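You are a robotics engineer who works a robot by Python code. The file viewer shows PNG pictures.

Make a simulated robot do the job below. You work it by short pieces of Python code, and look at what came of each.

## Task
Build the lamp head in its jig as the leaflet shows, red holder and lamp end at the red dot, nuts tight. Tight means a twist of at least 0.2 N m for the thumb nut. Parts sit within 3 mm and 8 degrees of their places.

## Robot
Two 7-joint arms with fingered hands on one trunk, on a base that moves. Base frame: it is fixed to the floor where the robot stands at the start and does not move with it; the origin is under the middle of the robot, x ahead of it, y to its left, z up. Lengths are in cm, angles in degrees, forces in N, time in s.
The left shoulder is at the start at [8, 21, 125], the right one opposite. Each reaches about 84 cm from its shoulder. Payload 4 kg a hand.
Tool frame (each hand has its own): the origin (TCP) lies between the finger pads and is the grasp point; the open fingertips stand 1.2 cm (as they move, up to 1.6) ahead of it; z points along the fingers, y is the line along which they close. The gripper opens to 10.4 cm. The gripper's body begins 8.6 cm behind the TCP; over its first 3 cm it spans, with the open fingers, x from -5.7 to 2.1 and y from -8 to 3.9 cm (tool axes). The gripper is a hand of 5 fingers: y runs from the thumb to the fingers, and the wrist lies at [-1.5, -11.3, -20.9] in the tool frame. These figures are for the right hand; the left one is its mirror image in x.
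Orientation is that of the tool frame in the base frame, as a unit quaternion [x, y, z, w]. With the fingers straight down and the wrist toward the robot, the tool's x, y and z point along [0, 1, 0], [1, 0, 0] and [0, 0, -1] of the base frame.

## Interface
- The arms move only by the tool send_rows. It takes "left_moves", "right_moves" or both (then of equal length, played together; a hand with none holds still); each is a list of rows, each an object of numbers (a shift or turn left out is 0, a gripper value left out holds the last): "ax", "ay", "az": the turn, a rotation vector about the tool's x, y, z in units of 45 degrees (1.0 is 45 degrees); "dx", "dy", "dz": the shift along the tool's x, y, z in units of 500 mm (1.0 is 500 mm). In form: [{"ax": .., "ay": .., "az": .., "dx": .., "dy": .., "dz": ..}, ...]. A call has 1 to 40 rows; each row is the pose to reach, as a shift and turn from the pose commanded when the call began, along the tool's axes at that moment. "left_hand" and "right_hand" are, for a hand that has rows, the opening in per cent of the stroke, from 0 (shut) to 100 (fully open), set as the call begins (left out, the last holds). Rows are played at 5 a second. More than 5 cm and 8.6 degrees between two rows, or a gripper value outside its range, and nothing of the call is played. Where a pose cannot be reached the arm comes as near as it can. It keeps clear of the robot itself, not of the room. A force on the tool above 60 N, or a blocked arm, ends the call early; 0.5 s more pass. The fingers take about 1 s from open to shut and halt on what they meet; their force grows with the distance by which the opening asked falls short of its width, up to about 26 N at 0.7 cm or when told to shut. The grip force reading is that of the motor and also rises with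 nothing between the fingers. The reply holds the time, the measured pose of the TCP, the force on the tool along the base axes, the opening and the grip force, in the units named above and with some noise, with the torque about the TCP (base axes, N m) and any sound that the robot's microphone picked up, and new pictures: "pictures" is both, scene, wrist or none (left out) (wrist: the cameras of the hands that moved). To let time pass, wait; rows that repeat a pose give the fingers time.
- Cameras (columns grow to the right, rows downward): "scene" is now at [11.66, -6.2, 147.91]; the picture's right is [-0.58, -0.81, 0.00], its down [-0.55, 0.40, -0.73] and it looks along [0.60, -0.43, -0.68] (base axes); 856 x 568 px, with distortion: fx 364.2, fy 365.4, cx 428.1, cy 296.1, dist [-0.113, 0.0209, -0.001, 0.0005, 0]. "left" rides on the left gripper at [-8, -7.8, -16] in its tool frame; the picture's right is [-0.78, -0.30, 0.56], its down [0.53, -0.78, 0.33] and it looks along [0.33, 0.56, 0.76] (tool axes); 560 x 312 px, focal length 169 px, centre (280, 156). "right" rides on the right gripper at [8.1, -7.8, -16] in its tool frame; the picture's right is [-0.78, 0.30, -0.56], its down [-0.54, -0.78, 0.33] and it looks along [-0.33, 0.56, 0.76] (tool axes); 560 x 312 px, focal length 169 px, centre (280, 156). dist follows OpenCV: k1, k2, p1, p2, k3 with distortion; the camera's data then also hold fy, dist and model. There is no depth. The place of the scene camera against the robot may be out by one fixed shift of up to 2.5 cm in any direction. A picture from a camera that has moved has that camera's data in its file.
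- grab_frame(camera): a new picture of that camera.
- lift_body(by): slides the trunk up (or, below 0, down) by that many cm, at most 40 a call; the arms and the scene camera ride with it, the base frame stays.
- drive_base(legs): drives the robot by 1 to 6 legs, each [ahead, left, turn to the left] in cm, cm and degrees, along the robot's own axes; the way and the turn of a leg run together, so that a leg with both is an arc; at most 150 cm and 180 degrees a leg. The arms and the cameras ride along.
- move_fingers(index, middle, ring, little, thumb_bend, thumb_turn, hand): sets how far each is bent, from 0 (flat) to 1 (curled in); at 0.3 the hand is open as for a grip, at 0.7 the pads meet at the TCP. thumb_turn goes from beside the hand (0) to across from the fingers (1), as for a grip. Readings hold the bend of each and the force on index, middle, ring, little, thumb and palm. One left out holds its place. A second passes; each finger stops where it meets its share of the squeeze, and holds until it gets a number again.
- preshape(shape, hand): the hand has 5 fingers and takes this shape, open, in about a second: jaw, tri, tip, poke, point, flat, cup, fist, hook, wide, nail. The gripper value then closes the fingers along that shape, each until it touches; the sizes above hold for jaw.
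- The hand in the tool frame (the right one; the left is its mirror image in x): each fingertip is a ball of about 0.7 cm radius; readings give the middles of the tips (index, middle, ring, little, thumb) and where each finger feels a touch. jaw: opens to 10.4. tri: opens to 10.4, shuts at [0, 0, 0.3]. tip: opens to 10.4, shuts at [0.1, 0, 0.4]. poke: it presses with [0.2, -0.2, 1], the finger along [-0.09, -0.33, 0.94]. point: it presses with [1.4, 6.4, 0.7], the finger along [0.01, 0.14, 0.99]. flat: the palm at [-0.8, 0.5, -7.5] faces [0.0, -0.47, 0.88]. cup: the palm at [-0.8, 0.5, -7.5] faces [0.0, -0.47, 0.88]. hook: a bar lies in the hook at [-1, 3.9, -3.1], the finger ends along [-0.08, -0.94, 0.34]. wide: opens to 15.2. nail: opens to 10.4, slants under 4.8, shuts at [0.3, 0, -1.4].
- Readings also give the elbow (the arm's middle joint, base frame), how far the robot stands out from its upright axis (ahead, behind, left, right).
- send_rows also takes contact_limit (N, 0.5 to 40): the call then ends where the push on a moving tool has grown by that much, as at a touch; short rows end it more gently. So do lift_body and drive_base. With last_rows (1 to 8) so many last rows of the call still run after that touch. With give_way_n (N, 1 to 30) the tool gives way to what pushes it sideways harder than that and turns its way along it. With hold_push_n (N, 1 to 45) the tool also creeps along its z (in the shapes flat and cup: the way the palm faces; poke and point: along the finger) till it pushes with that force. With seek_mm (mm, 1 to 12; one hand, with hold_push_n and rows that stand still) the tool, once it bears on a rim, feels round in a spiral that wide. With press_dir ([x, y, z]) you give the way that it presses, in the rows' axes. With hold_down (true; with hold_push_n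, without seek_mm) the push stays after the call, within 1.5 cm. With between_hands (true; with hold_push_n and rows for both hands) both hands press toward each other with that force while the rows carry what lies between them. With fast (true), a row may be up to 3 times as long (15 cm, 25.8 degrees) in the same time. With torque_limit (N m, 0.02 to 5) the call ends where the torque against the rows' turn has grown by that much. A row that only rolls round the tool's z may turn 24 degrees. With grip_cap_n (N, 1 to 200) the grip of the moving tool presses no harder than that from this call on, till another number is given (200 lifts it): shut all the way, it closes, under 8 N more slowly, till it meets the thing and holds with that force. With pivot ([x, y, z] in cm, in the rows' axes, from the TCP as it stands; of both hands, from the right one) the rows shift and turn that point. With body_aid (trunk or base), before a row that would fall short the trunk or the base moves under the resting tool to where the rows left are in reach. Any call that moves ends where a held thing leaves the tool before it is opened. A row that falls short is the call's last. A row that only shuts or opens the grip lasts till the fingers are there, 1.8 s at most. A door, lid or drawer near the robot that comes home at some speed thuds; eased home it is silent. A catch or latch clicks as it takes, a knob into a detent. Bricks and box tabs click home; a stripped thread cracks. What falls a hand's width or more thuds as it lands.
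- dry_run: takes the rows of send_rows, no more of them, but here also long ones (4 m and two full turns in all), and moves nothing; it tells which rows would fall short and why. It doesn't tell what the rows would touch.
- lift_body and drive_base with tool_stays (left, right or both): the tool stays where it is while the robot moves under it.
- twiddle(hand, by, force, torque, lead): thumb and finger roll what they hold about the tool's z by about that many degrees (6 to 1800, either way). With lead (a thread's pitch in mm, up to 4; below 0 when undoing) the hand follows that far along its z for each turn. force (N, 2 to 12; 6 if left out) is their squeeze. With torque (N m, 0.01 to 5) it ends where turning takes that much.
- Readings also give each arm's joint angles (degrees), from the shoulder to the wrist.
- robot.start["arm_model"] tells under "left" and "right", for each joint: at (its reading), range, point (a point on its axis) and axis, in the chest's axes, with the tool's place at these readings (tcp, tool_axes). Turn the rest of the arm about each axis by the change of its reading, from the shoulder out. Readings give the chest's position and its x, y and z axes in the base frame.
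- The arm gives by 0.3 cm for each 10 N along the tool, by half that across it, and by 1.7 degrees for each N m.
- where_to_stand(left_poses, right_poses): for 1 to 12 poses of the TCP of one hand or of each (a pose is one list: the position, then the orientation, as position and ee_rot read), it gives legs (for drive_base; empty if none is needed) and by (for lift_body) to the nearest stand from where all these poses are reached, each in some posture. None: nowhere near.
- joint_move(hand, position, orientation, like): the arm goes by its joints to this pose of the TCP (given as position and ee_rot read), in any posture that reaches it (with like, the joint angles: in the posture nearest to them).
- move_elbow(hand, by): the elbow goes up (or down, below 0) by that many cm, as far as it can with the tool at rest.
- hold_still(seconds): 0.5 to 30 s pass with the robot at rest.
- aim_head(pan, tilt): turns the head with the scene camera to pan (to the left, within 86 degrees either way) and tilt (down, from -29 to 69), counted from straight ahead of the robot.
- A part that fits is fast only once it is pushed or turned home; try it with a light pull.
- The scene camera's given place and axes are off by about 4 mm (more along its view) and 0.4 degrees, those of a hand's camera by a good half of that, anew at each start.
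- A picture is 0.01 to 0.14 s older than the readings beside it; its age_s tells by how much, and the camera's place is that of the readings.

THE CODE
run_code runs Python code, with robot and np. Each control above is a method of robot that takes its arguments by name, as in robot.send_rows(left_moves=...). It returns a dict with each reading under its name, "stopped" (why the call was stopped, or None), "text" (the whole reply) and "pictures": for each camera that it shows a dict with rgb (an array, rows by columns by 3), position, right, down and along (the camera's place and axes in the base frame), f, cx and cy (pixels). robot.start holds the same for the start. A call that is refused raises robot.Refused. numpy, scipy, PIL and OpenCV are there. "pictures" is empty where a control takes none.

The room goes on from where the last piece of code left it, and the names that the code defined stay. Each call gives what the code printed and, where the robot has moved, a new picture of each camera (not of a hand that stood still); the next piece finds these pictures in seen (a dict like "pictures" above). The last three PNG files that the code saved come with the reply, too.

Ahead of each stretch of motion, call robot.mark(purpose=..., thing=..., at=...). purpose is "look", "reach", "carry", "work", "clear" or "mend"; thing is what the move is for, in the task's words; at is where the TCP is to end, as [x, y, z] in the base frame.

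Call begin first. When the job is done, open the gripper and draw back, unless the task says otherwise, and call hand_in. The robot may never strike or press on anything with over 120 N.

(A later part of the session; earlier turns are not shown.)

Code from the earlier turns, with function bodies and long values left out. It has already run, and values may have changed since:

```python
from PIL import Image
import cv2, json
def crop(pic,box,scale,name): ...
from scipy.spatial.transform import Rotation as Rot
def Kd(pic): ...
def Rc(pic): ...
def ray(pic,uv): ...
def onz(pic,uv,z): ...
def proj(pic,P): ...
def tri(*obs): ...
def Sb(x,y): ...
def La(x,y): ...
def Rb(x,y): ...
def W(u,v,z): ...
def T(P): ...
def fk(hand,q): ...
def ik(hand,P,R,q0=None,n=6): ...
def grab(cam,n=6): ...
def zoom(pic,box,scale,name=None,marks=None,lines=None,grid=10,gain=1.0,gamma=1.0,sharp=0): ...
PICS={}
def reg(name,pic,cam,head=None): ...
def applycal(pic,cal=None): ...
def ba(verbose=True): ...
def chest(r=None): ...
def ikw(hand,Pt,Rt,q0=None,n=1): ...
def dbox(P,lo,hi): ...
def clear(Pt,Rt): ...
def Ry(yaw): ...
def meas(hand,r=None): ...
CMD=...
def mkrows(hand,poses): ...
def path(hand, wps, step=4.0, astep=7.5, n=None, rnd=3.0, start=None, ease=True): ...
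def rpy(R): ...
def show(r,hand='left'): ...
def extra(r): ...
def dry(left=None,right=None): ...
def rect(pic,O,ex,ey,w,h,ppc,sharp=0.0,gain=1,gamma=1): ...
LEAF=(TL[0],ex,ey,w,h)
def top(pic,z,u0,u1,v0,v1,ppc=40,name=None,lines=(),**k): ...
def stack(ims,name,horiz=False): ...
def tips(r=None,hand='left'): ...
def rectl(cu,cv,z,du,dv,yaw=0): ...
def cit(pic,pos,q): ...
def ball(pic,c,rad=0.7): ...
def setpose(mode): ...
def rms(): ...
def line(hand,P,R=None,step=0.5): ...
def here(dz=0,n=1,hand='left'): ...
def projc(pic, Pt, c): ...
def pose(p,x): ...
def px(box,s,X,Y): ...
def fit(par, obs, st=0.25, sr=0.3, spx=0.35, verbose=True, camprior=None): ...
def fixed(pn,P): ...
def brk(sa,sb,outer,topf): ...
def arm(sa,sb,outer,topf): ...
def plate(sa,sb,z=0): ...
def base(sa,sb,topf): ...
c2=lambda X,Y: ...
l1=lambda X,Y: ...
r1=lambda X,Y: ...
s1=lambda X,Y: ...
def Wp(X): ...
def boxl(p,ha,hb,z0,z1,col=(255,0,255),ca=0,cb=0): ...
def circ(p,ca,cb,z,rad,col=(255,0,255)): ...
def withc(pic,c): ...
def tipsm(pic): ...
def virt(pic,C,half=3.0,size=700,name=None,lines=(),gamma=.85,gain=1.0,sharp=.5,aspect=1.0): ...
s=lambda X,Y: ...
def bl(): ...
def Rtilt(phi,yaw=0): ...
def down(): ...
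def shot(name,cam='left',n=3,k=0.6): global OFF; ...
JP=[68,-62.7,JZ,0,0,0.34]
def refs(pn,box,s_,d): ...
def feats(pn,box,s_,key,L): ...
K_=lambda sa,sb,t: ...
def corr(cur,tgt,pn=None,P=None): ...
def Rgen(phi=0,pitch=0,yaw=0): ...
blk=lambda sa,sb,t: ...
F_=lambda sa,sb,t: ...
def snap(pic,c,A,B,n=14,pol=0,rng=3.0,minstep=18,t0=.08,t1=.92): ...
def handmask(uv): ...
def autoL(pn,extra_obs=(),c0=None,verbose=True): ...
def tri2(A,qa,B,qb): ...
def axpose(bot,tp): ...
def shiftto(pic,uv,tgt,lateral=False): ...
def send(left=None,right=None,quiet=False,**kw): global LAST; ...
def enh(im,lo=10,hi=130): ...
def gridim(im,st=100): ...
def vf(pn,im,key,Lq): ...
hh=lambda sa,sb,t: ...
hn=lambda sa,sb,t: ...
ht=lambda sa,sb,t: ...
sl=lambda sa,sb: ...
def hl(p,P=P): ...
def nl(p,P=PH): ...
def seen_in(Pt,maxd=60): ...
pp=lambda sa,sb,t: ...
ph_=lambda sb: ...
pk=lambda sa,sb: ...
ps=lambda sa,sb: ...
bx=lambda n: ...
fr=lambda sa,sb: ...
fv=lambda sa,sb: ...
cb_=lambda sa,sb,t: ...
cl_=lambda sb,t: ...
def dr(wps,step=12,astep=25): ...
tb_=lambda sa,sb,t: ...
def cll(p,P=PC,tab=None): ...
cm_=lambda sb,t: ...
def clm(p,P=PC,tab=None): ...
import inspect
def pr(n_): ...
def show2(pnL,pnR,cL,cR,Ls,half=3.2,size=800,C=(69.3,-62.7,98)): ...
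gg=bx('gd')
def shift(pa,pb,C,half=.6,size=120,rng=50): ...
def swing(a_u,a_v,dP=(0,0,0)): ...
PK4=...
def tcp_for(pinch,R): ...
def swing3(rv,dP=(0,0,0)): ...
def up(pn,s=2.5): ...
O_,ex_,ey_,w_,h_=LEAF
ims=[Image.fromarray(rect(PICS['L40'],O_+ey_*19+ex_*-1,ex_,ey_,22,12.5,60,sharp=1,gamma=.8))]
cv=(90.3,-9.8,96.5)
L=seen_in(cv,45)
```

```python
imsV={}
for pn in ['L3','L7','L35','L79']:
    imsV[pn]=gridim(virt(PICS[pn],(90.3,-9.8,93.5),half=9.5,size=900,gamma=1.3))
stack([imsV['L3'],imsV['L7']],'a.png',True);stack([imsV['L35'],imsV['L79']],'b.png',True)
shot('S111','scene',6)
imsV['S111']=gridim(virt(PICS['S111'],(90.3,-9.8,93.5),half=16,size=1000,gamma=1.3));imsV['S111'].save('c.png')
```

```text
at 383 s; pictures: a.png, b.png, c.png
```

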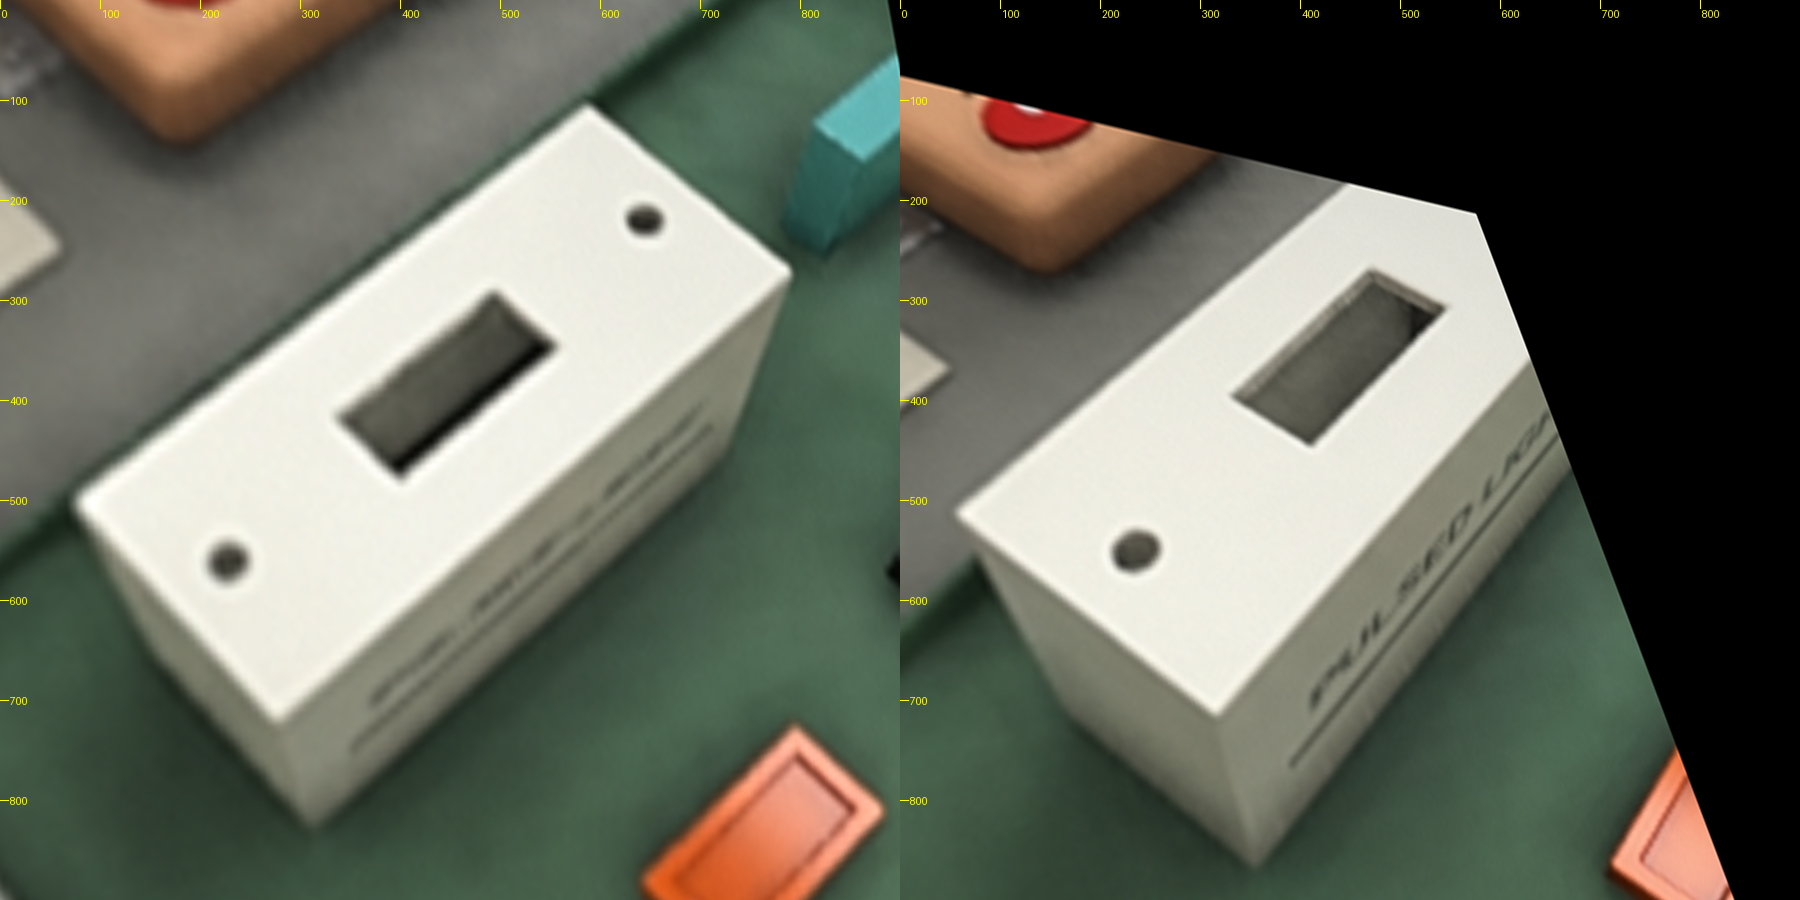

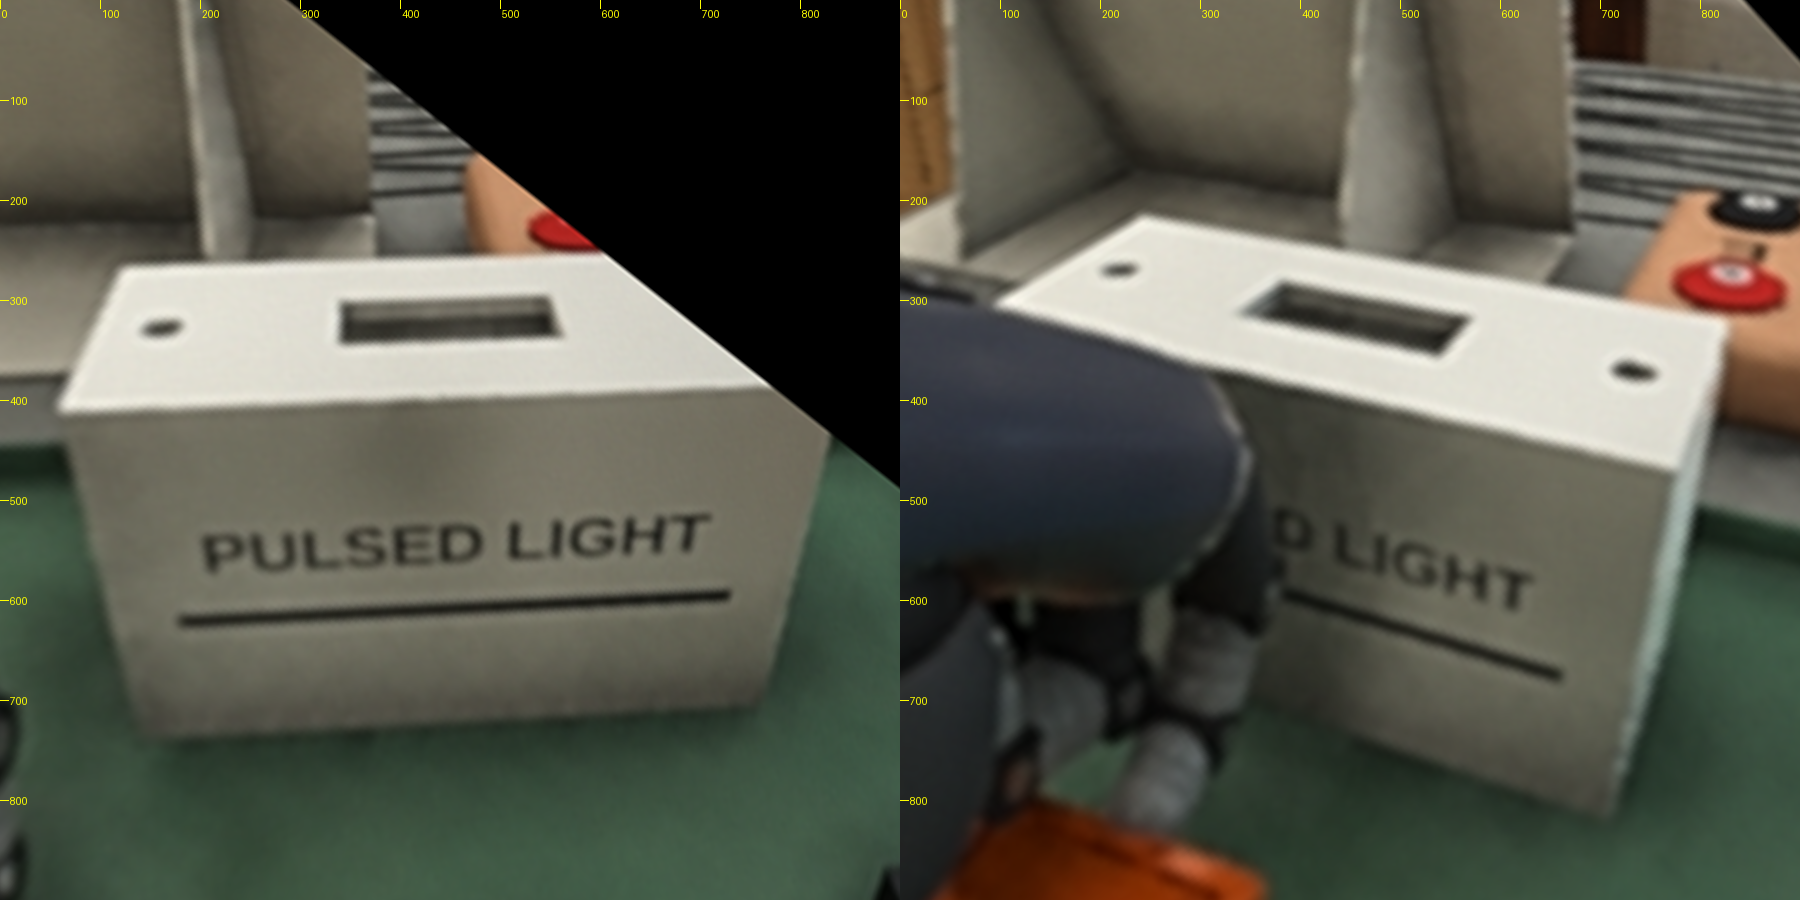

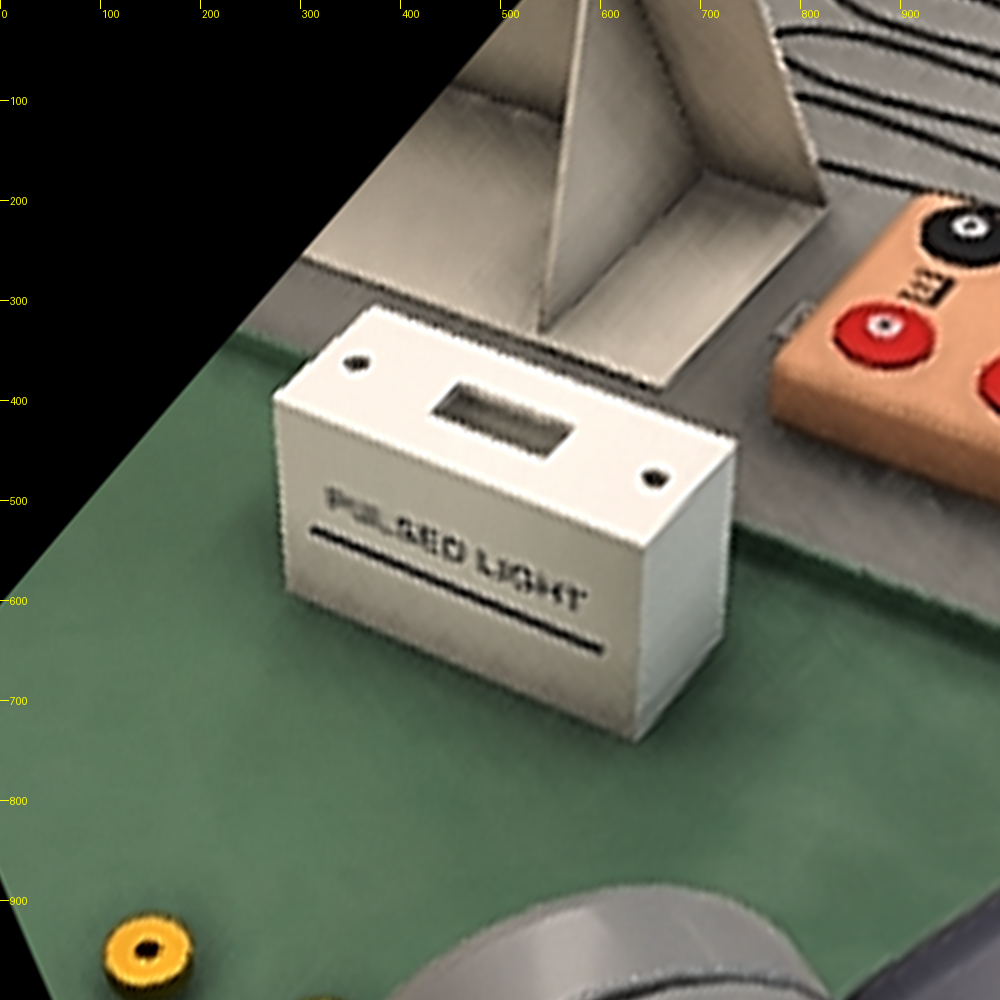

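```python
cv=bx('vd');vh=lambda sb:(lambda P:[0,sb*P['vhb'],P['vd'][2]]);vw=lambda sa,sb:(lambda P:[sa*P['vw'][0],sb*P['vw'][1],P['vd'][2]])
o=[]
o+=vf('L3',imsV['L3'],'V',[(cv(1,1,1),(74,503)),(cv(-1,1,1),(277,721)),(cv(-1,-1,1),(792,272)),(cv(1,-1,1),(587,103)),(cv(-1,1,0),(312,830)),(cv(-1,-1,0),(722,460)),(vh(1),(228,561)),(vh(-1),(645,220)),(vw(1,1),(335,417)),(vw(-1,1),(399,482)),(vw(-1,-1),(559,347)),(vw(1,-1),(493,288))])
o+=vf('L7',imsV['L7'],'V',[(cv(1,1,1),(55,512)),(cv(-1,1,1),(318,715)),(cv(-1,1,0),(355,868)),(cv(1,1,0),(170,712)),(vh(1),(236,551)),(vw(1,1),(329,397)),(vw(-1,1),(411,447)),(vw(-1,-1),(549,307)),(vw(1,-1),(471,266))])
o+=vf('L35',imsV['L35'],'V',[(cv(1,1,1),(121,267)),(cv(-1,1,1),(58,412)),(cv(-1,1,0),(137,742)),(cv(-1,-1,0),(762,705)),(vh(1),(162,328)),(vw(1,1),(340,298)),(vw(-1,1),(337,346)),(vw(-1,-1),(565,339)),(vw(1,-1),(552,294))])
o+=vf('L79',imsV['L79'],'V',[(cv(1,1,1),(242,215)),(cv(-1,1,1),(95,304)),(cv(-1,-1,1),(776,472)),(cv(1,-1,1),(830,323)),(cv(-1,-1,0),(712,815)),(vh(1),(220,270)),(vh(-1),(735,371)),(vw(1,1),(382,280)),(vw(-1,1),(339,317)),(vw(-1,-1),(543,357)),(vw(1,-1),(573,317))])
o+=vf('S111',imsV['S111'],'V',[(cv(1,1,1),(374,306)),(cv(-1,1,1),(274,397)),(cv(-1,-1,1),(643,546)),(cv(1,-1,1),(736,441)),(cv(-1,1,0),(286,590)),(cv(-1,-1,0),(637,742)),(cv(1,-1,0),(724,636)),(vh(1),(357,363)),(vh(-1),(655,478))])
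PV=fit({'V':([90.3,-9.8,88.47,0,0,0],[.5,.5,.1,.05,.05,5]),'vd':([2.9,6.8,8.05],.3),'vhb':(5.5,.01),'vw':([.9,2.05],.3)},o,camprior={'S111':(np.zeros(6),np.array([.5]*3+[.5]*3)),'L79':(np.zeros(6),np.array([.12]*3+[.2]*3))})
for Pt in [(90.3,-9.8,95.3),(90.3,-9.8,103),(68,-62.7,108),(68,-62.7,97.8)]:
    q,e,_=ikw('left',np.array(Pt),Ry(0));print(Pt,np.round(q),e)
```

```text
V [90.39 -9.84 88.37  0.03 -0.02  0.32] +- [0.11 0.1  0.09 0.05 0.05 0.17]
vd [2.86 6.76 8.27] +- [0.01 0.02 0.04]
vhb 5.5 +- 0.01
vw [0.94 2.13] +- [0.01 0.01]
@L3 [ 0.12  0.07 -0.06 -0.45  0.    0.02] +- [0.13 0.13 0.12 0.19 0.2  0.19]
@L35 [ 0.16 -0.01  0.08 -0.2   0.15 -0.09] +- [0.12 0.12 0.1  0.15 0.23 0.22]
@L7 [ 0.02 -0.09  0.03 -0.08  0.07 -0.08] +- [0.11 0.11 0.09 0.16 0.19 0.19]
@L79 [-0.07  0.03  0.13 -0.24  0.02  0.06] +- [0.1  0.1  0.09 0.14 0.17 0.17]
@S111 [-0.04 -0.38 -0.01  0.12  0.04  0.15] +- [0.33 0.31 0.32 0.18 0.23 0.22]
res [('L3', 0.2), ('L3', 0.1), ('L3', 0.1), ('L3', 0.4), ('L3', 0.1), ('L3', 0.6), ('L3', 0.2), ('L3', 0.1), ('L3', 0.3), ('L3', 0.0), ('L3', 0.3), ('L3', 0.1), ('L7', 0.2), ('L7', 0.3), ('L7', 0.3), ('L7', 0.4), ('L7', 0.1), ('L7', 0.2), ('L7', 0.1), ('L7', 0.0), ('L7', 0.1), ('L35', 0.1), ('L35', 0.3), ('L35', 0.3), ('L35', 0.1), ('L35', 0.2), ('L35', 0.5), ('L35', 0.1), ('L35', 0.2), ('L35', 0.3), ('L79', 0.5), ('L79', 1.3), ('L79', 0.5), ('L79', 0.3), ('L79', 0.6), ('L79', 0.2), ('L79', 0.1), ('L79', 0.1), ('L79', 0.2), ('L79', 0.2), ('L79', 0.2), ('S111', 0.1), ('S111', 0.2), ('S111', 0.3), ('S111', 0.1), ('S111', 0.2), ('S111', 0.1), ('S111', 0.2), ('S111', 0.0), ('S111', 0.1)]
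(90.3, -9.8, 95.3) [ 38.  61. -56.  59.  41. -63.  10.] 0.0009472838211607687
(90.3, -9.8, 103) [ 38.  68. -54.  62.  45. -72.  11.] 0.0004370244075056517
(68, -62.7, 108) [-27.  93. -87.  61.  54. -93.  87.] 0.00047270909699486773
(68, -62.7, 97.8) [-28.  79. -86.  60.  41. -87.  90.] 0.00035089796355497693
at 383 s; pictures: none, as the robot has not moved
```

```python
P0,R0c=CMD['left']
Rv=Ry(0.3);H=np.array([90.35,-9.85,99.6])
Rm=R0c@Rot.from_rotvec(Rot.from_matrix(R0c.T@Rv).as_rotvec()*.35).as_matrix()
Rm2=R0c@Rot.from_rotvec(Rot.from_matrix(R0c.T@Rv).as_rotvec()*.75).as_matrix()
wps=[(P0+[0,1.0,5],R0c),((73,-43,106.5),Rm),((83,-22,104.5),Rm2),(H,Rv)]
rows=path('left',wps,step=4,astep=7.5,rnd=2.5);print(len(rows))
print(robot.dry_run(left_moves=mkrows('left',rows))['text'][:300])
robot.mark(purpose='reach',thing='cover',at=[float(x) for x in W(90.35,-9.85,95.6)])
r=send(left=rows)
LAST=robot.preshape(shape='tri',hand='left')
shot('L112','left',6)
p_=PICS['L112'];tp=tipsm(p_);print(tp)
def cvl(p,P=PV,col=(255,0,255)): return boxl(p,P['vd'][0],P['vd'][1],0,P['vd'][2],col)+boxl(p,P['vw'][0],P['vw'][1],P['vd'][2],P['vd'][2],col)+[circ(p,0,sb*5.5,P['vd'][2],.4) for sb in(-1,1)]
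im=gridim(virt(p_,(90.3,-9.8,95),half=9,size=1000,lines=cvl(PV['V']),gamma=1.2));im.save('a.png')
```

```text
17
every row is in reach
left fingertips at the last pose, as now bent (base frame): [[84.3, -40.6, 99.1], [81.5, -38.6, 104.3], [81.6, -36.9, 105.1], [81.9, -35.8, 105.7], [78.5, -38.4, 99.2]]
left t 387.3 stop: None | P [90.08 -9.73 99.55] rot [-0.2  -0.28  0.42] dCmd [-0.27  0.12 -0.05] F [-0.59  0.75 -0.1 ] Tq [0.   0.   0.01] w 4.77 gf 0.0 ff [0.0, 0.0, 0.0, 0.0, 0.0, 0.1]
   > left joints allow a turn about the tool's z of: [60.0, -100.0]
L112 cmd [90.35 -9.85 99.6 ] reading-cmd [-0.26  0.11 -0.05] cam-cmd [-0.23  0.08 -0.15] OFF [-0.21  0.04 -0.06]
[[ 96.04 -10.63  99.24]
 [ 95.75  -8.93  99.14]
 [ 89.46  -7.33 105.15]
 [ 89.27  -6.23 105.73]
 [ 84.24  -9.86  99.25]]
at 389 s; pictures: scene, left, a.png
```

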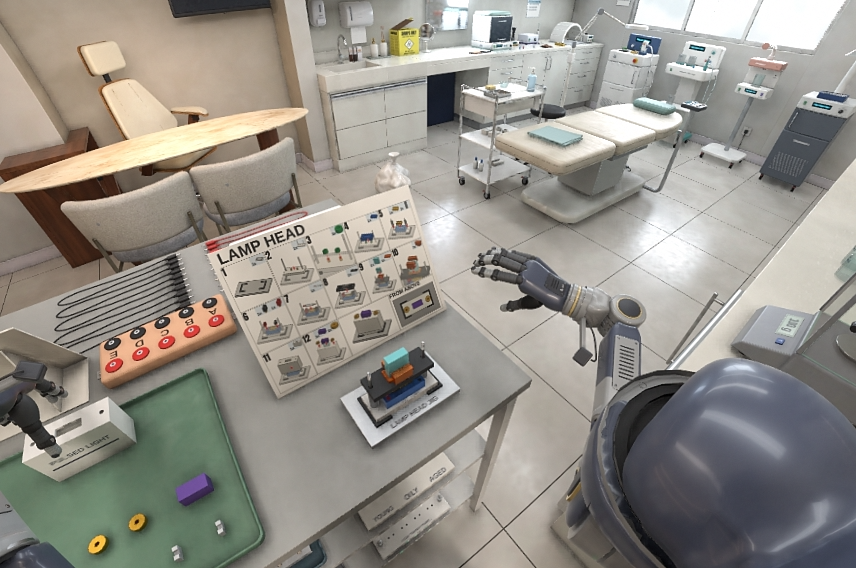

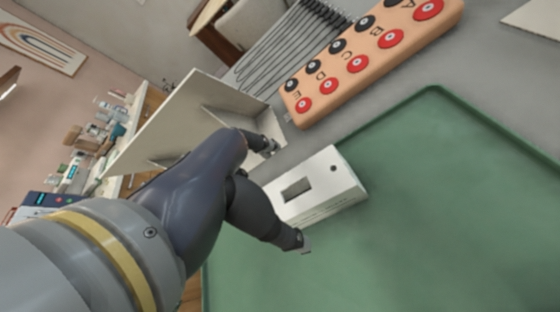

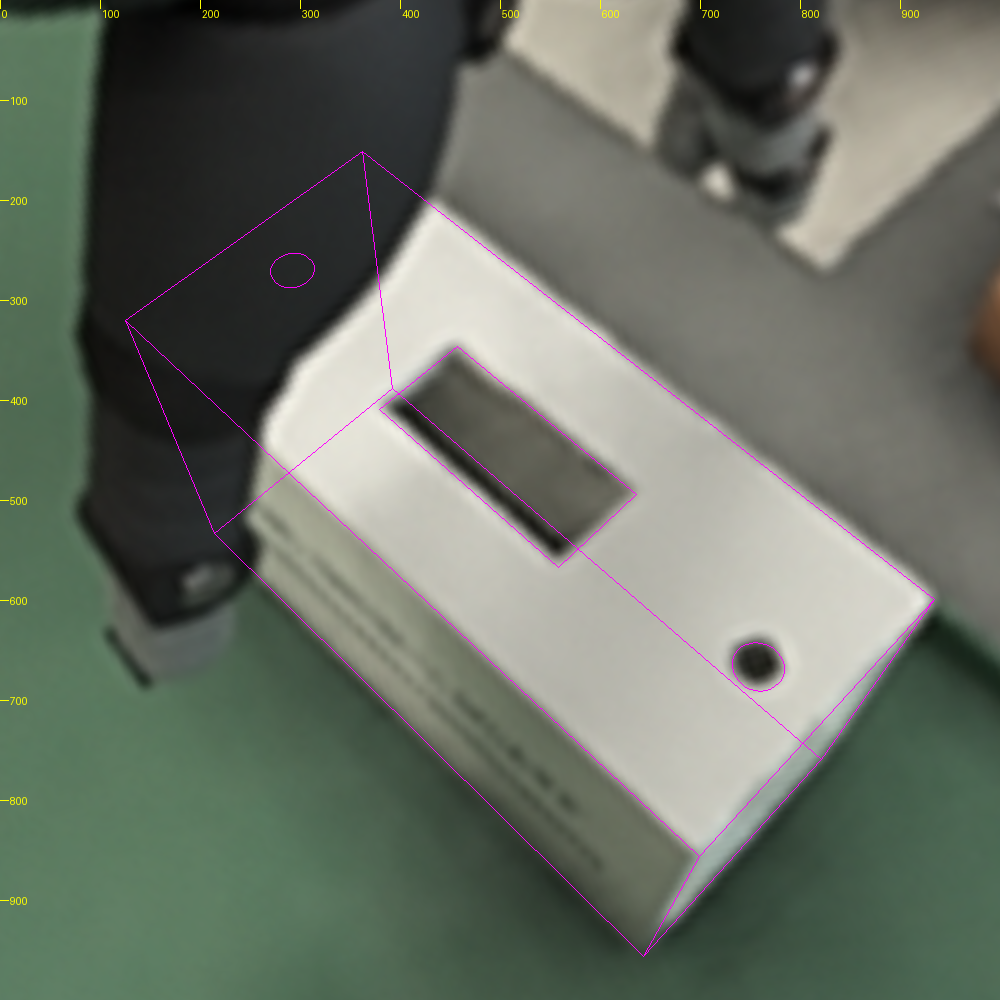

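```python
G=np.array([90.68,-9.88,95.65])
r=send(left=path('left',[(G,Rv)],step=1.2),left_hand=80,contact_limit=6)
if not r['stopped']:
    r=send(left=here(0,4),left_hand=0,grip_cap_n=15)
    shot('L113','left',4)
    robot.mark(purpose='carry',thing='cover',at=[float(x) for x in W(68,-62.7,98.3)])
    r=send(left=here(.5)+here(1.3)+here(2.2)+here(2.5,2))
    shot('L114','left',6)
    ims=[]
    for pn,dz in(('L113',0),('L114',2.5)):
        ims.append(gridim(virt(PICS[pn],(90.3,-9.8,94.5+dz),half=9,size=900,lines=cvl(PV['V']+[0,0,dz,0,0,0]),gamma=1.2)))
    stack(ims,'a.png',True);print(r['left_fingertips'])
```

```text
left t 390.5 stop: None | P [90.45 -9.79 95.41] rot [-0.29 -0.21  0.42] dCmd [-0.23  0.09 -0.24] F [0.01 0.85 0.3 ] Tq [0.02 0.02 0.  ] w 8.39 gf 0.1 ff [0.0, 0.0, 0.1, 0.0, 0.0, 0.1]
   > left joints allow a turn about the tool's z of: [60.0, -90.0]
left t 392.8 stop: None | P [90.44 -9.79 95.42] rot [-0.29 -0.21  0.42] dCmd [-0.24  0.09 -0.23] F [0.59 0.42 0.  ] Tq [ 0.02 -0.02 -0.03] w 5.05 gf 14.8 ff [7.4, 7.1, 0.0, 0.0, 14.4, 0.0]
   > left_mean force: [0.18, -0.11, -0.06]
   > left_touch: [[-0.89, 2.6, 0.42], [0.81, 2.62, 0.38], -, -, [0.05, -3.22, 0.32]]
   > right_mean force: [0.09, -0.11, 0.06]
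   > left joints allow a turn about the tool's z of: [60.0, -90.0]
L113 cmd [90.68 -9.88 95.65] reading-cmd [-0.24  0.09 -0.23] cam-cmd [-0.22 -0.02 -0.18] OFF [-0.22  0.04 -0.15]
left t 393.9 stop: None | P [90.65 -9.8  97.96] rot [-0.36 -0.31  0.42] dCmd [-0.03  0.08 -0.19] F [-1.1  -0.18 -1.6 ] Tq [-0.   -0.02  0.03] w 4.98 gf 14.5 ff [8.2, 7.3, 0.1, 0.0, 15.4, 0.0]
   > left_touch: [[-0.92, 2.58, 0.48], [0.79, 2.59, 0.36], -, -, [-0.03, -3.2, 0.3]]
   > left joints allow a turn about the tool's z of: [60.0, -90.0]
L114 cmd [90.68 -9.88 98.15] reading-cmd [-0.03  0.08 -0.19] cam-cmd [-0.13 -0.05 -0.05] OFF [-0.14  0.02 -0.13]
[[-0.9, 3.03, 0.39], [0.84, 2.99, 0.46], [2.49, -0.47, -6.49], [3.66, -0.53, -7.07], [0.03, -3.7, 0.36]]
at 394 s; pictures: scene, left, a.png
```

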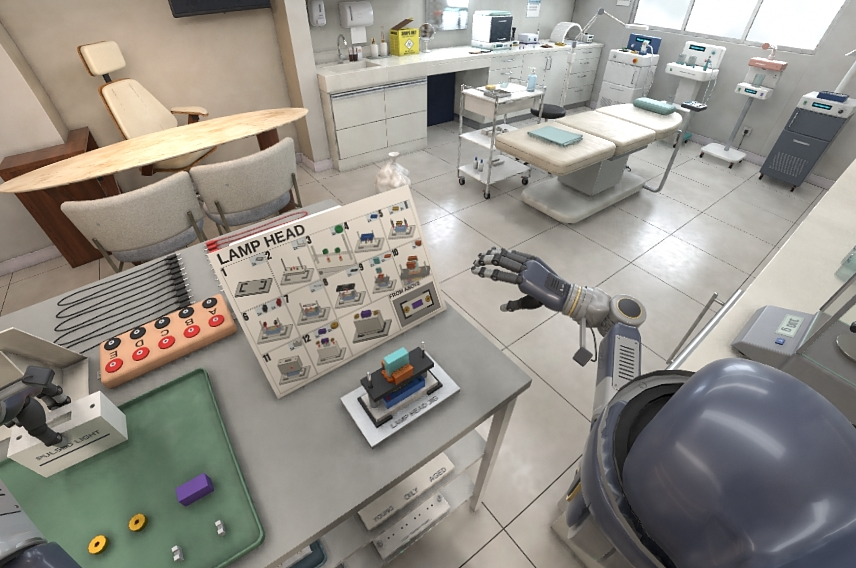

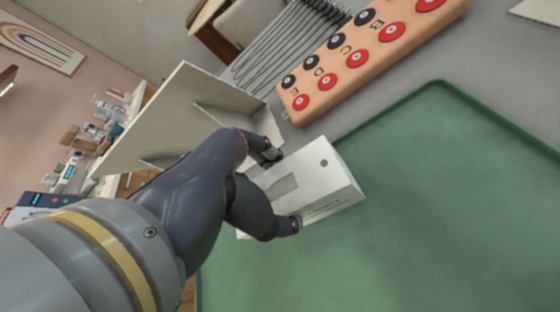

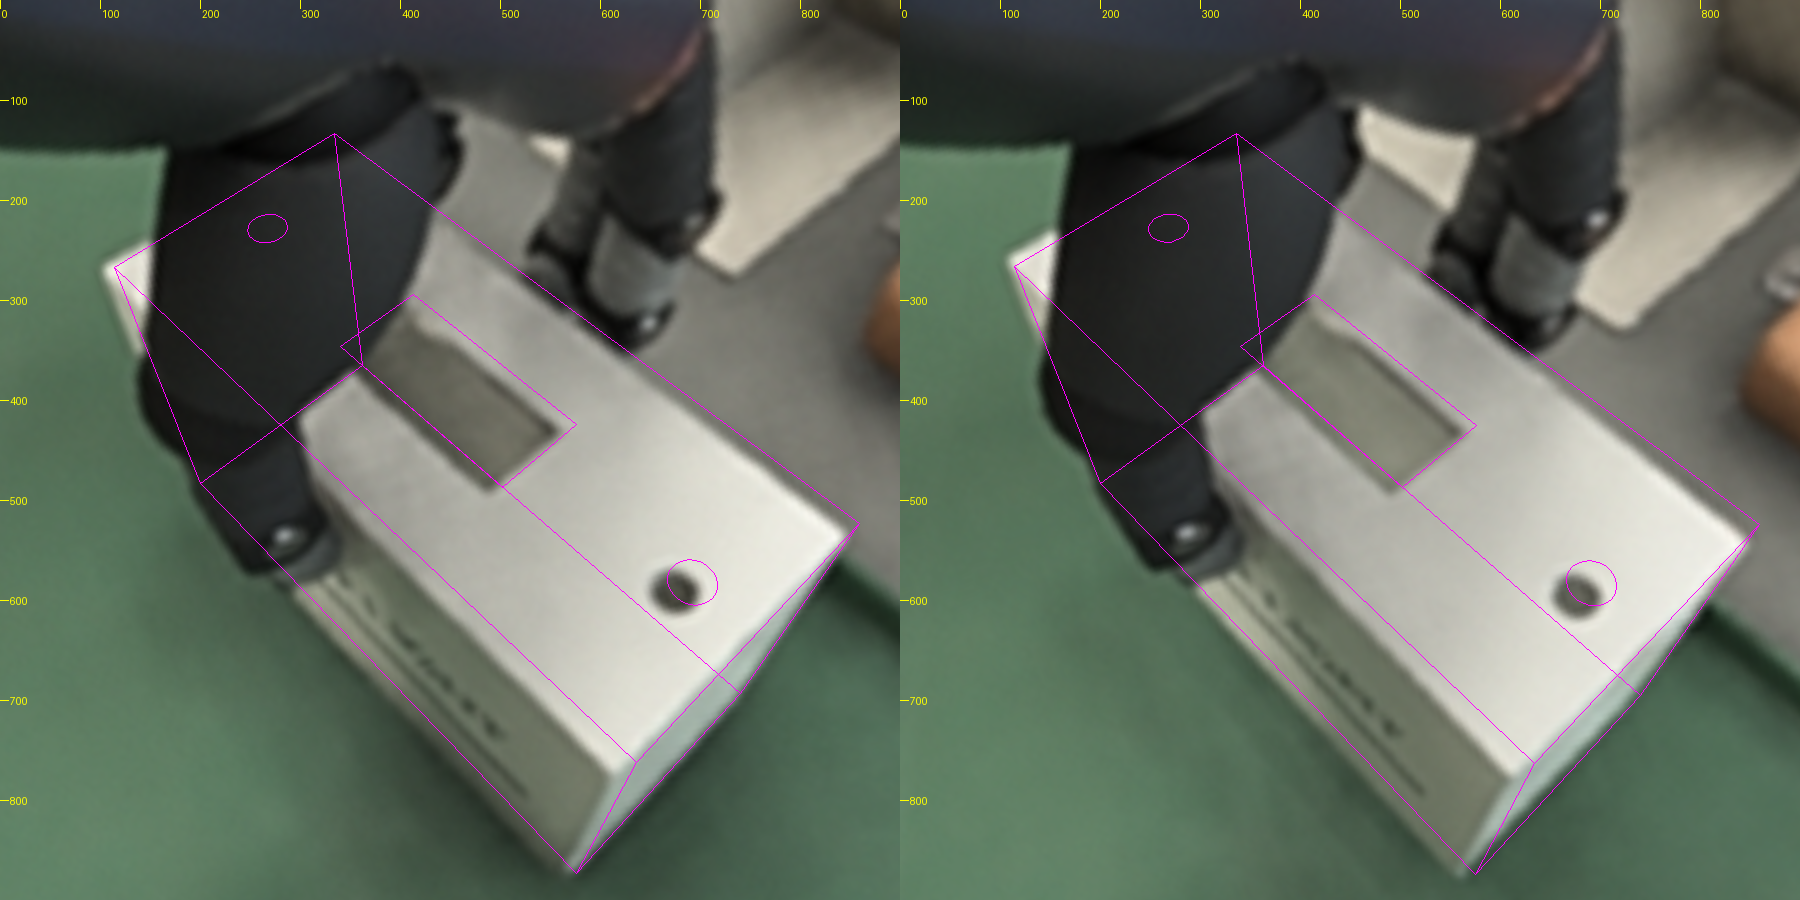

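```python
H=np.array([68.27,-62.73,109.4])
wps=[((86,-13.5,103),None),((73,-30,110.5),None),((68.6,-48,110.6),Ry(0.2)),((68.27,-62.73,110.3),Ry(0.2)),(H,Ry(0.2))]
rows=path('left',wps,step=3.6,rnd=4);print(len(rows))
print(robot.dry_run(left_moves=mkrows('left',rows))['text'][:100])
r=send(left=rows)
shot('L115','left',8,k=1);shot('R115','right',10)
cL=autoL('L115')
Vh=np.array([68,-62.71,102.2,0,0,0])
imL=gridim(virt(withc(PICS['L115'],cL),(68,-63.5,105),half=10,size=1100,gamma=1.0));imL.save('a.png')
imR=gridim(virt(withc(PICS['R115'],PK4['@R105']),(68,-62.7,101),half=12,size=1200,gamma=1.0));imR.save('b.png')
```

```text
20
every row is in reach
left fingertips at the last pose, as now bent (base frame): [[45.5, -83.8, 109
left t 398.9 stop: None | P [ 68.12 -62.7  109.32] rot [-0.13 -0.19  0.42] dCmd [-0.15  0.03 -0.08] F [-0.63 -0.01 -0.9 ] Tq [0.01 0.   0.  ] w 4.99 gf 14.8 ff [7.5, 7.3, 0.0, 0.0, 14.7, 0.0]
   > left_touch: [[-0.9, 2.58, 0.43], [0.75, 2.58, 0.43], -, -, [0.06, -3.09, 0.35]]
   > left joints allow a turn about the tool's z of: [140.0, -50.0]
L115 cmd [ 68.27 -62.73 109.4 ] reading-cmd [-0.15  0.03 -0.08] cam-cmd [-0.16 -0.01 -0.04] OFF [-0.15  0.01 -0.06]
L115 corr [-0.09  0.02  0.16  0.07 -0.04  0.1 ] [(3, 0.11, 0.11), (14, 0.01, 0.01), (14, 0.05, 0.1)]
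at 399 s; pictures: scene, left, a.png, b.png
```

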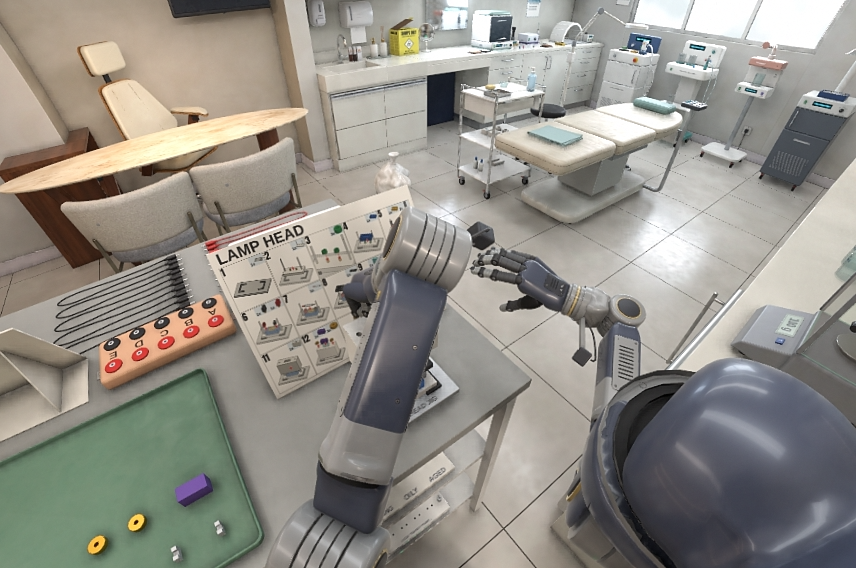

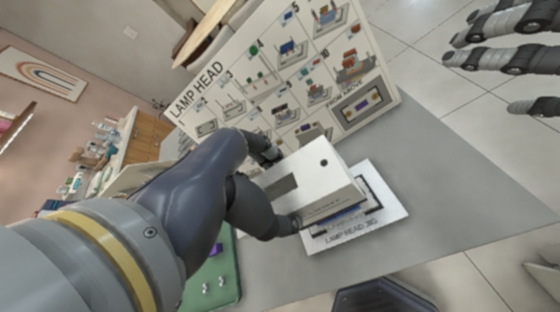

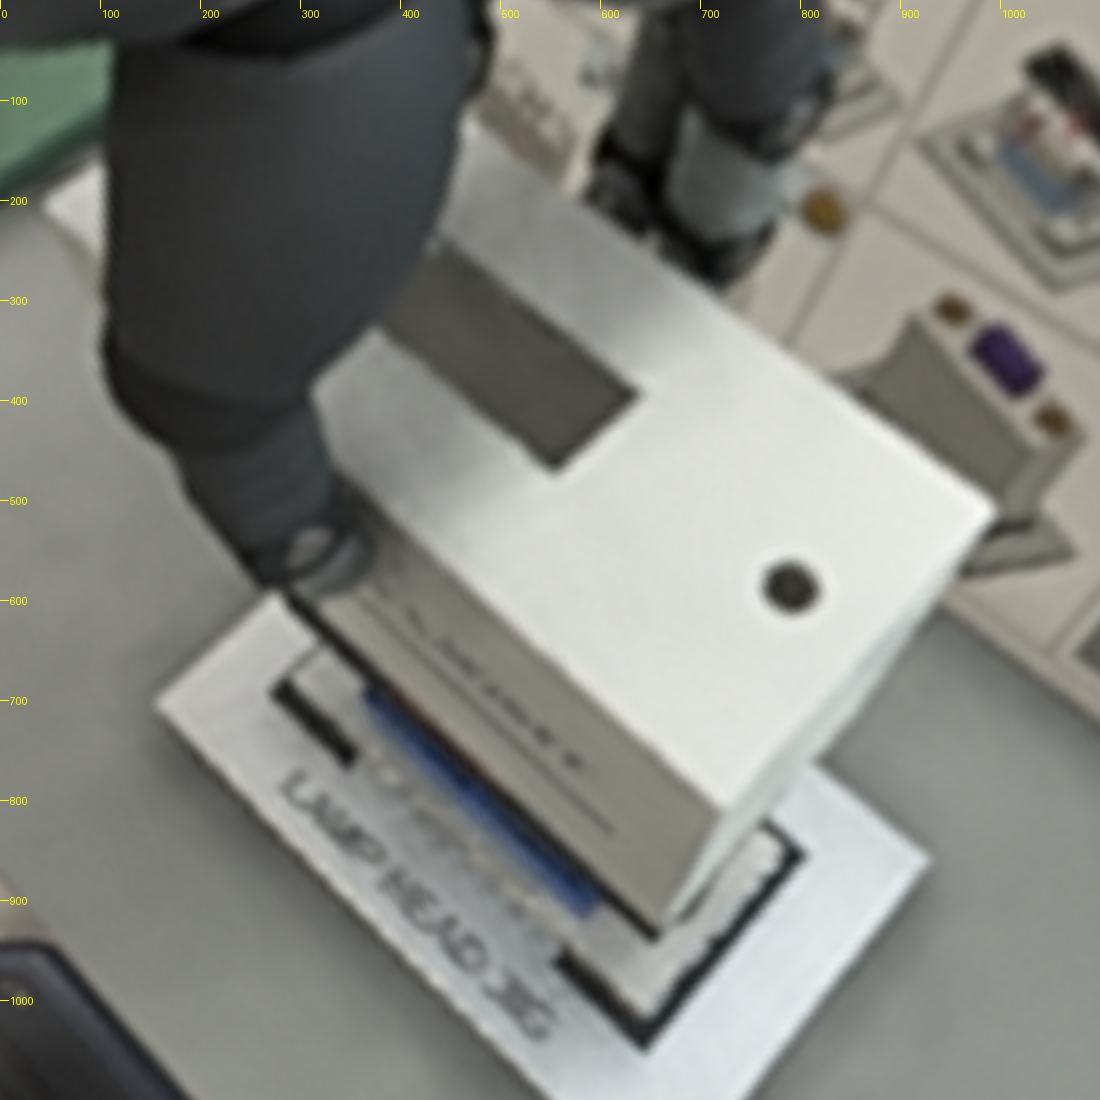

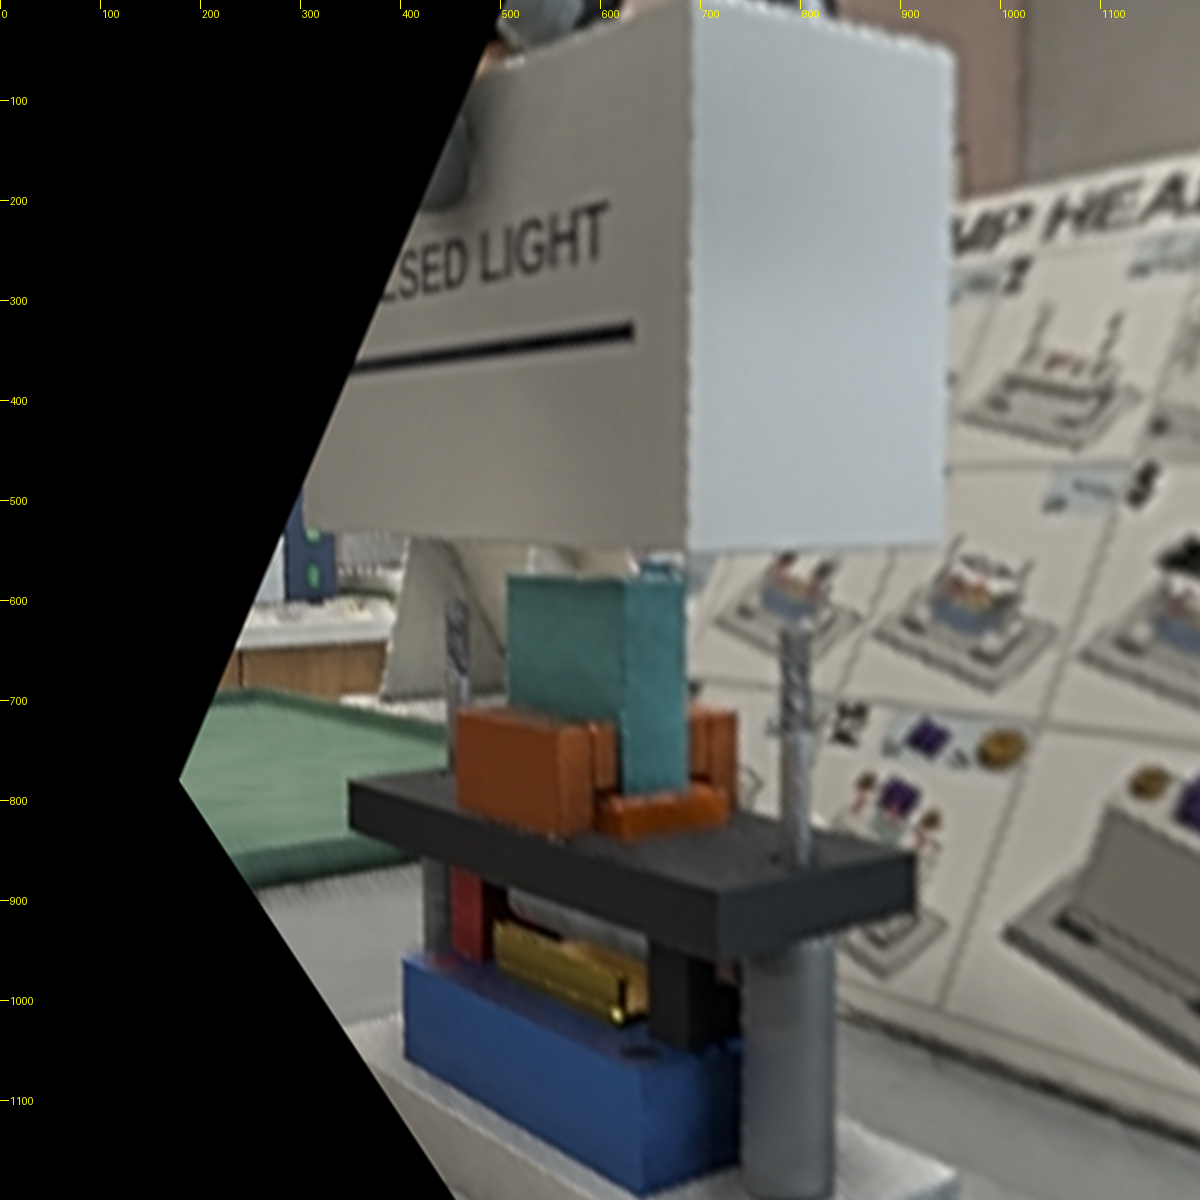

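```python
VD={'vd':(PV['vd'],.02),'vhb':(5.5,.005),'vw':(PV['vw'],.02)}
def jigobs(pn,c):
    pic=PICS[pn];C4=[pose(JP,x) for x in([6,10,0],[6,-10,0],[-6,-10,0],[-6,10,0])];o=[]
    for i in range(4):
        A,B=C4[i],C4[(i+1)%4];q=snap(pic,c,A,B,pol=1,rng=1.5)
        if len(q): q=q[~handmask(q)]
        if len(q)>=4: o.append((pn,(lambda P,A=A,B=B:(A,B)),q[::2]))
    return o
o=[]
o+=vf('L115',imL,'V',[(cv(-1,1,1),(46,207)),(cv(-1,-1,1),(724,810)),(cv(1,-1,1),(996,507)),(cv(-1,-1,0),(668,925)),(vh(-1),(790,587)),(vw(-1,-1),(555,476)),(vw(1,-1),(646,395)),((cv(1,-1,1),cv(1,1,1)),[(600,212),(830,380)]),((cv(-1,-1,0),cv(-1,1,0)),[(500,775),(600,867)]),((cv(-1,-1,1),cv(-1,1,1)),[(400,517),(600,697)])])
o+=vf('L115',imL,'PL',[(pp(-1,-1,1),(657,942))])
o+=vf('L115',imL,JP,[([-6,10,0],(156,705)),([6,-10,0],(931,860))])
o+=jigobs('L115',cL)
o+=vf('R115',imR,'V',[(cv(-1,-1,0),(688,553)),(cv(1,-1,0),(945,543)),(cv(1,-1,1),(955,52)),(cv(-1,1,0),(303,527)),((cv(-1,-1,0),cv(-1,-1,1)),[(692,30),(690,300)]),((cv(-1,-1,1),cv(-1,1,1)),[(520,62)]),((cv(-1,-1,1),cv(1,-1,1)),[(850,27)])])
o+=vf('R115',imR,'PL',[(pp(-1,-1,1),(720,895)),(pp(-1,-1,0),(720,960)),(pp(-1,1,1),(349,781)),(pp(1,-1,1),(918,853)),(pp(1,-1,0),(916,912)),(pp(-1,1,0),(350,828))])
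o+=vf('R115',imR,'G',[(gg(-1,-1,1),(624,580)),(gg(-1,1,1),(508,575)),((gg(1,-1,1),gg(1,-1,0)),[(687,600),(689,770)]),((gg(-1,-1,1),gg(-1,-1,0)),[(620,780)])])
o+=vf('R115',imR,np.zeros(6),[(([68,-68.21,92],[68,-68.21,101]),[(795,640),(795,850)]),(([68,-57.21,92],[68,-57.21,101]),[(457,610),(458,700)])])
par=dict(VD);par.update({'pa':(2.35,.02),'pb':(6.25,.02),'ph':(1.04,.02),'gd':([.8,1.95,4.37],.015),'V':([68,-62.7,102.1,0,0,0],[.5,.5,.5,3,3,3]),'G':([68.0,-62.66,97.1,0,0,.2],[.15,.1,.05,.5,1,1]),'PL':([68.0,-62.66,95.69,0,0,.3],[.12,.08,.03,.2,.2,.7])})
PV2=fit(par,o,camprior={'L115':(np.array([0,0,0,.05,-.05,.1]),np.array([.2,.2,.2,.2,.2,.25])),'R115':(PK4['@R105'],np.array([.1]*3+[.12]*3))})
Ls=cvl(PV2['V'])+boxl(PV2['G'],.8,1.95,0,4.37,(0,0,255))+boxl(PV2['PL'],2.36,6.25,0,1.04,(0,255,0))
a=virt(fixed('L115',PV2),(68,-63.5,105),half=10,size=900,lines=Ls);b=virt(fixed('R115',PV2),(68,-62.7,102),half=11,size=900,lines=Ls);stack([a,b],'a.png',True)
print('guide top',pose(PV2['G'],[0,0,4.37]),JP)
```

```text
vd [2.88 6.77 8.28] +- [0.01 0.02 0.02]
vhb 5.5 +- 0.0
vw [0.93 2.13] +- [0.02 0.02]
pa 2.34 +- 0.02
pb 6.25 +- 0.02
ph 1.04 +- 0.02
gd [0.8  1.95 4.37] +- [0.01 0.01 0.01]
V [ 67.78 -62.42 102.34   1.24  -0.77  -0.53] +- [0.04 0.05 0.04 0.18 0.2  0.14]
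G [ 67.89 -62.61  97.12  -0.11   0.46  -0.12] +- [0.08 0.09 0.04 0.42 0.6  0.62]
PL [ 67.98 -62.68  95.69   0.07  -0.02   0.24] +- [0.04 0.04 0.03 0.14 0.18 0.19]
@L115 [-0.2   0.03  0.2   0.06 -0.21  0.12] +- [0.08 0.08 0.07 0.12 0.13 0.12]
@R115 [ 0.02  0.12 -0.02 -0.24 -0.31 -0.15] +- [0.06 0.05 0.06 0.1  0.11 0.09]
res [('L115', 0.1), ('L115', 0.2), ('L115', 0.1), ('L115', 0.5), ('L115', 0.1), ('L115', 0.1), ('L115', 0.1), ('L115', 0.3), ('L115', 0.2), ('L115', 0.3), ('L115', 0.4), ('L115', 0.4), ('L115', 0.1), ('L115', 0.1), ('L115', 0.2), ('R115', 0.2), ('R115', 0.1), ('R115', 0.2), ('R115', 0.2), ('R115', 0.1), ('R115', 0.3), ('R115', 0.3), ('R115', 0.1), ('R115', 0.2), ('R115', 0.1), ('R115', 0.1), ('R115', 0.2), ('R115', 0.1), ('R115', 0.2), ('R115', 0.1), ('R115', 0.3), ('R115', 0.4), ('R115', 0.2), ('R115', 0.1)]
guide top [ 67.92 -62.61 101.49] [68, -62.7, 89.4, 0, 0, 0.34]
at 399 s; pictures: a.png
```

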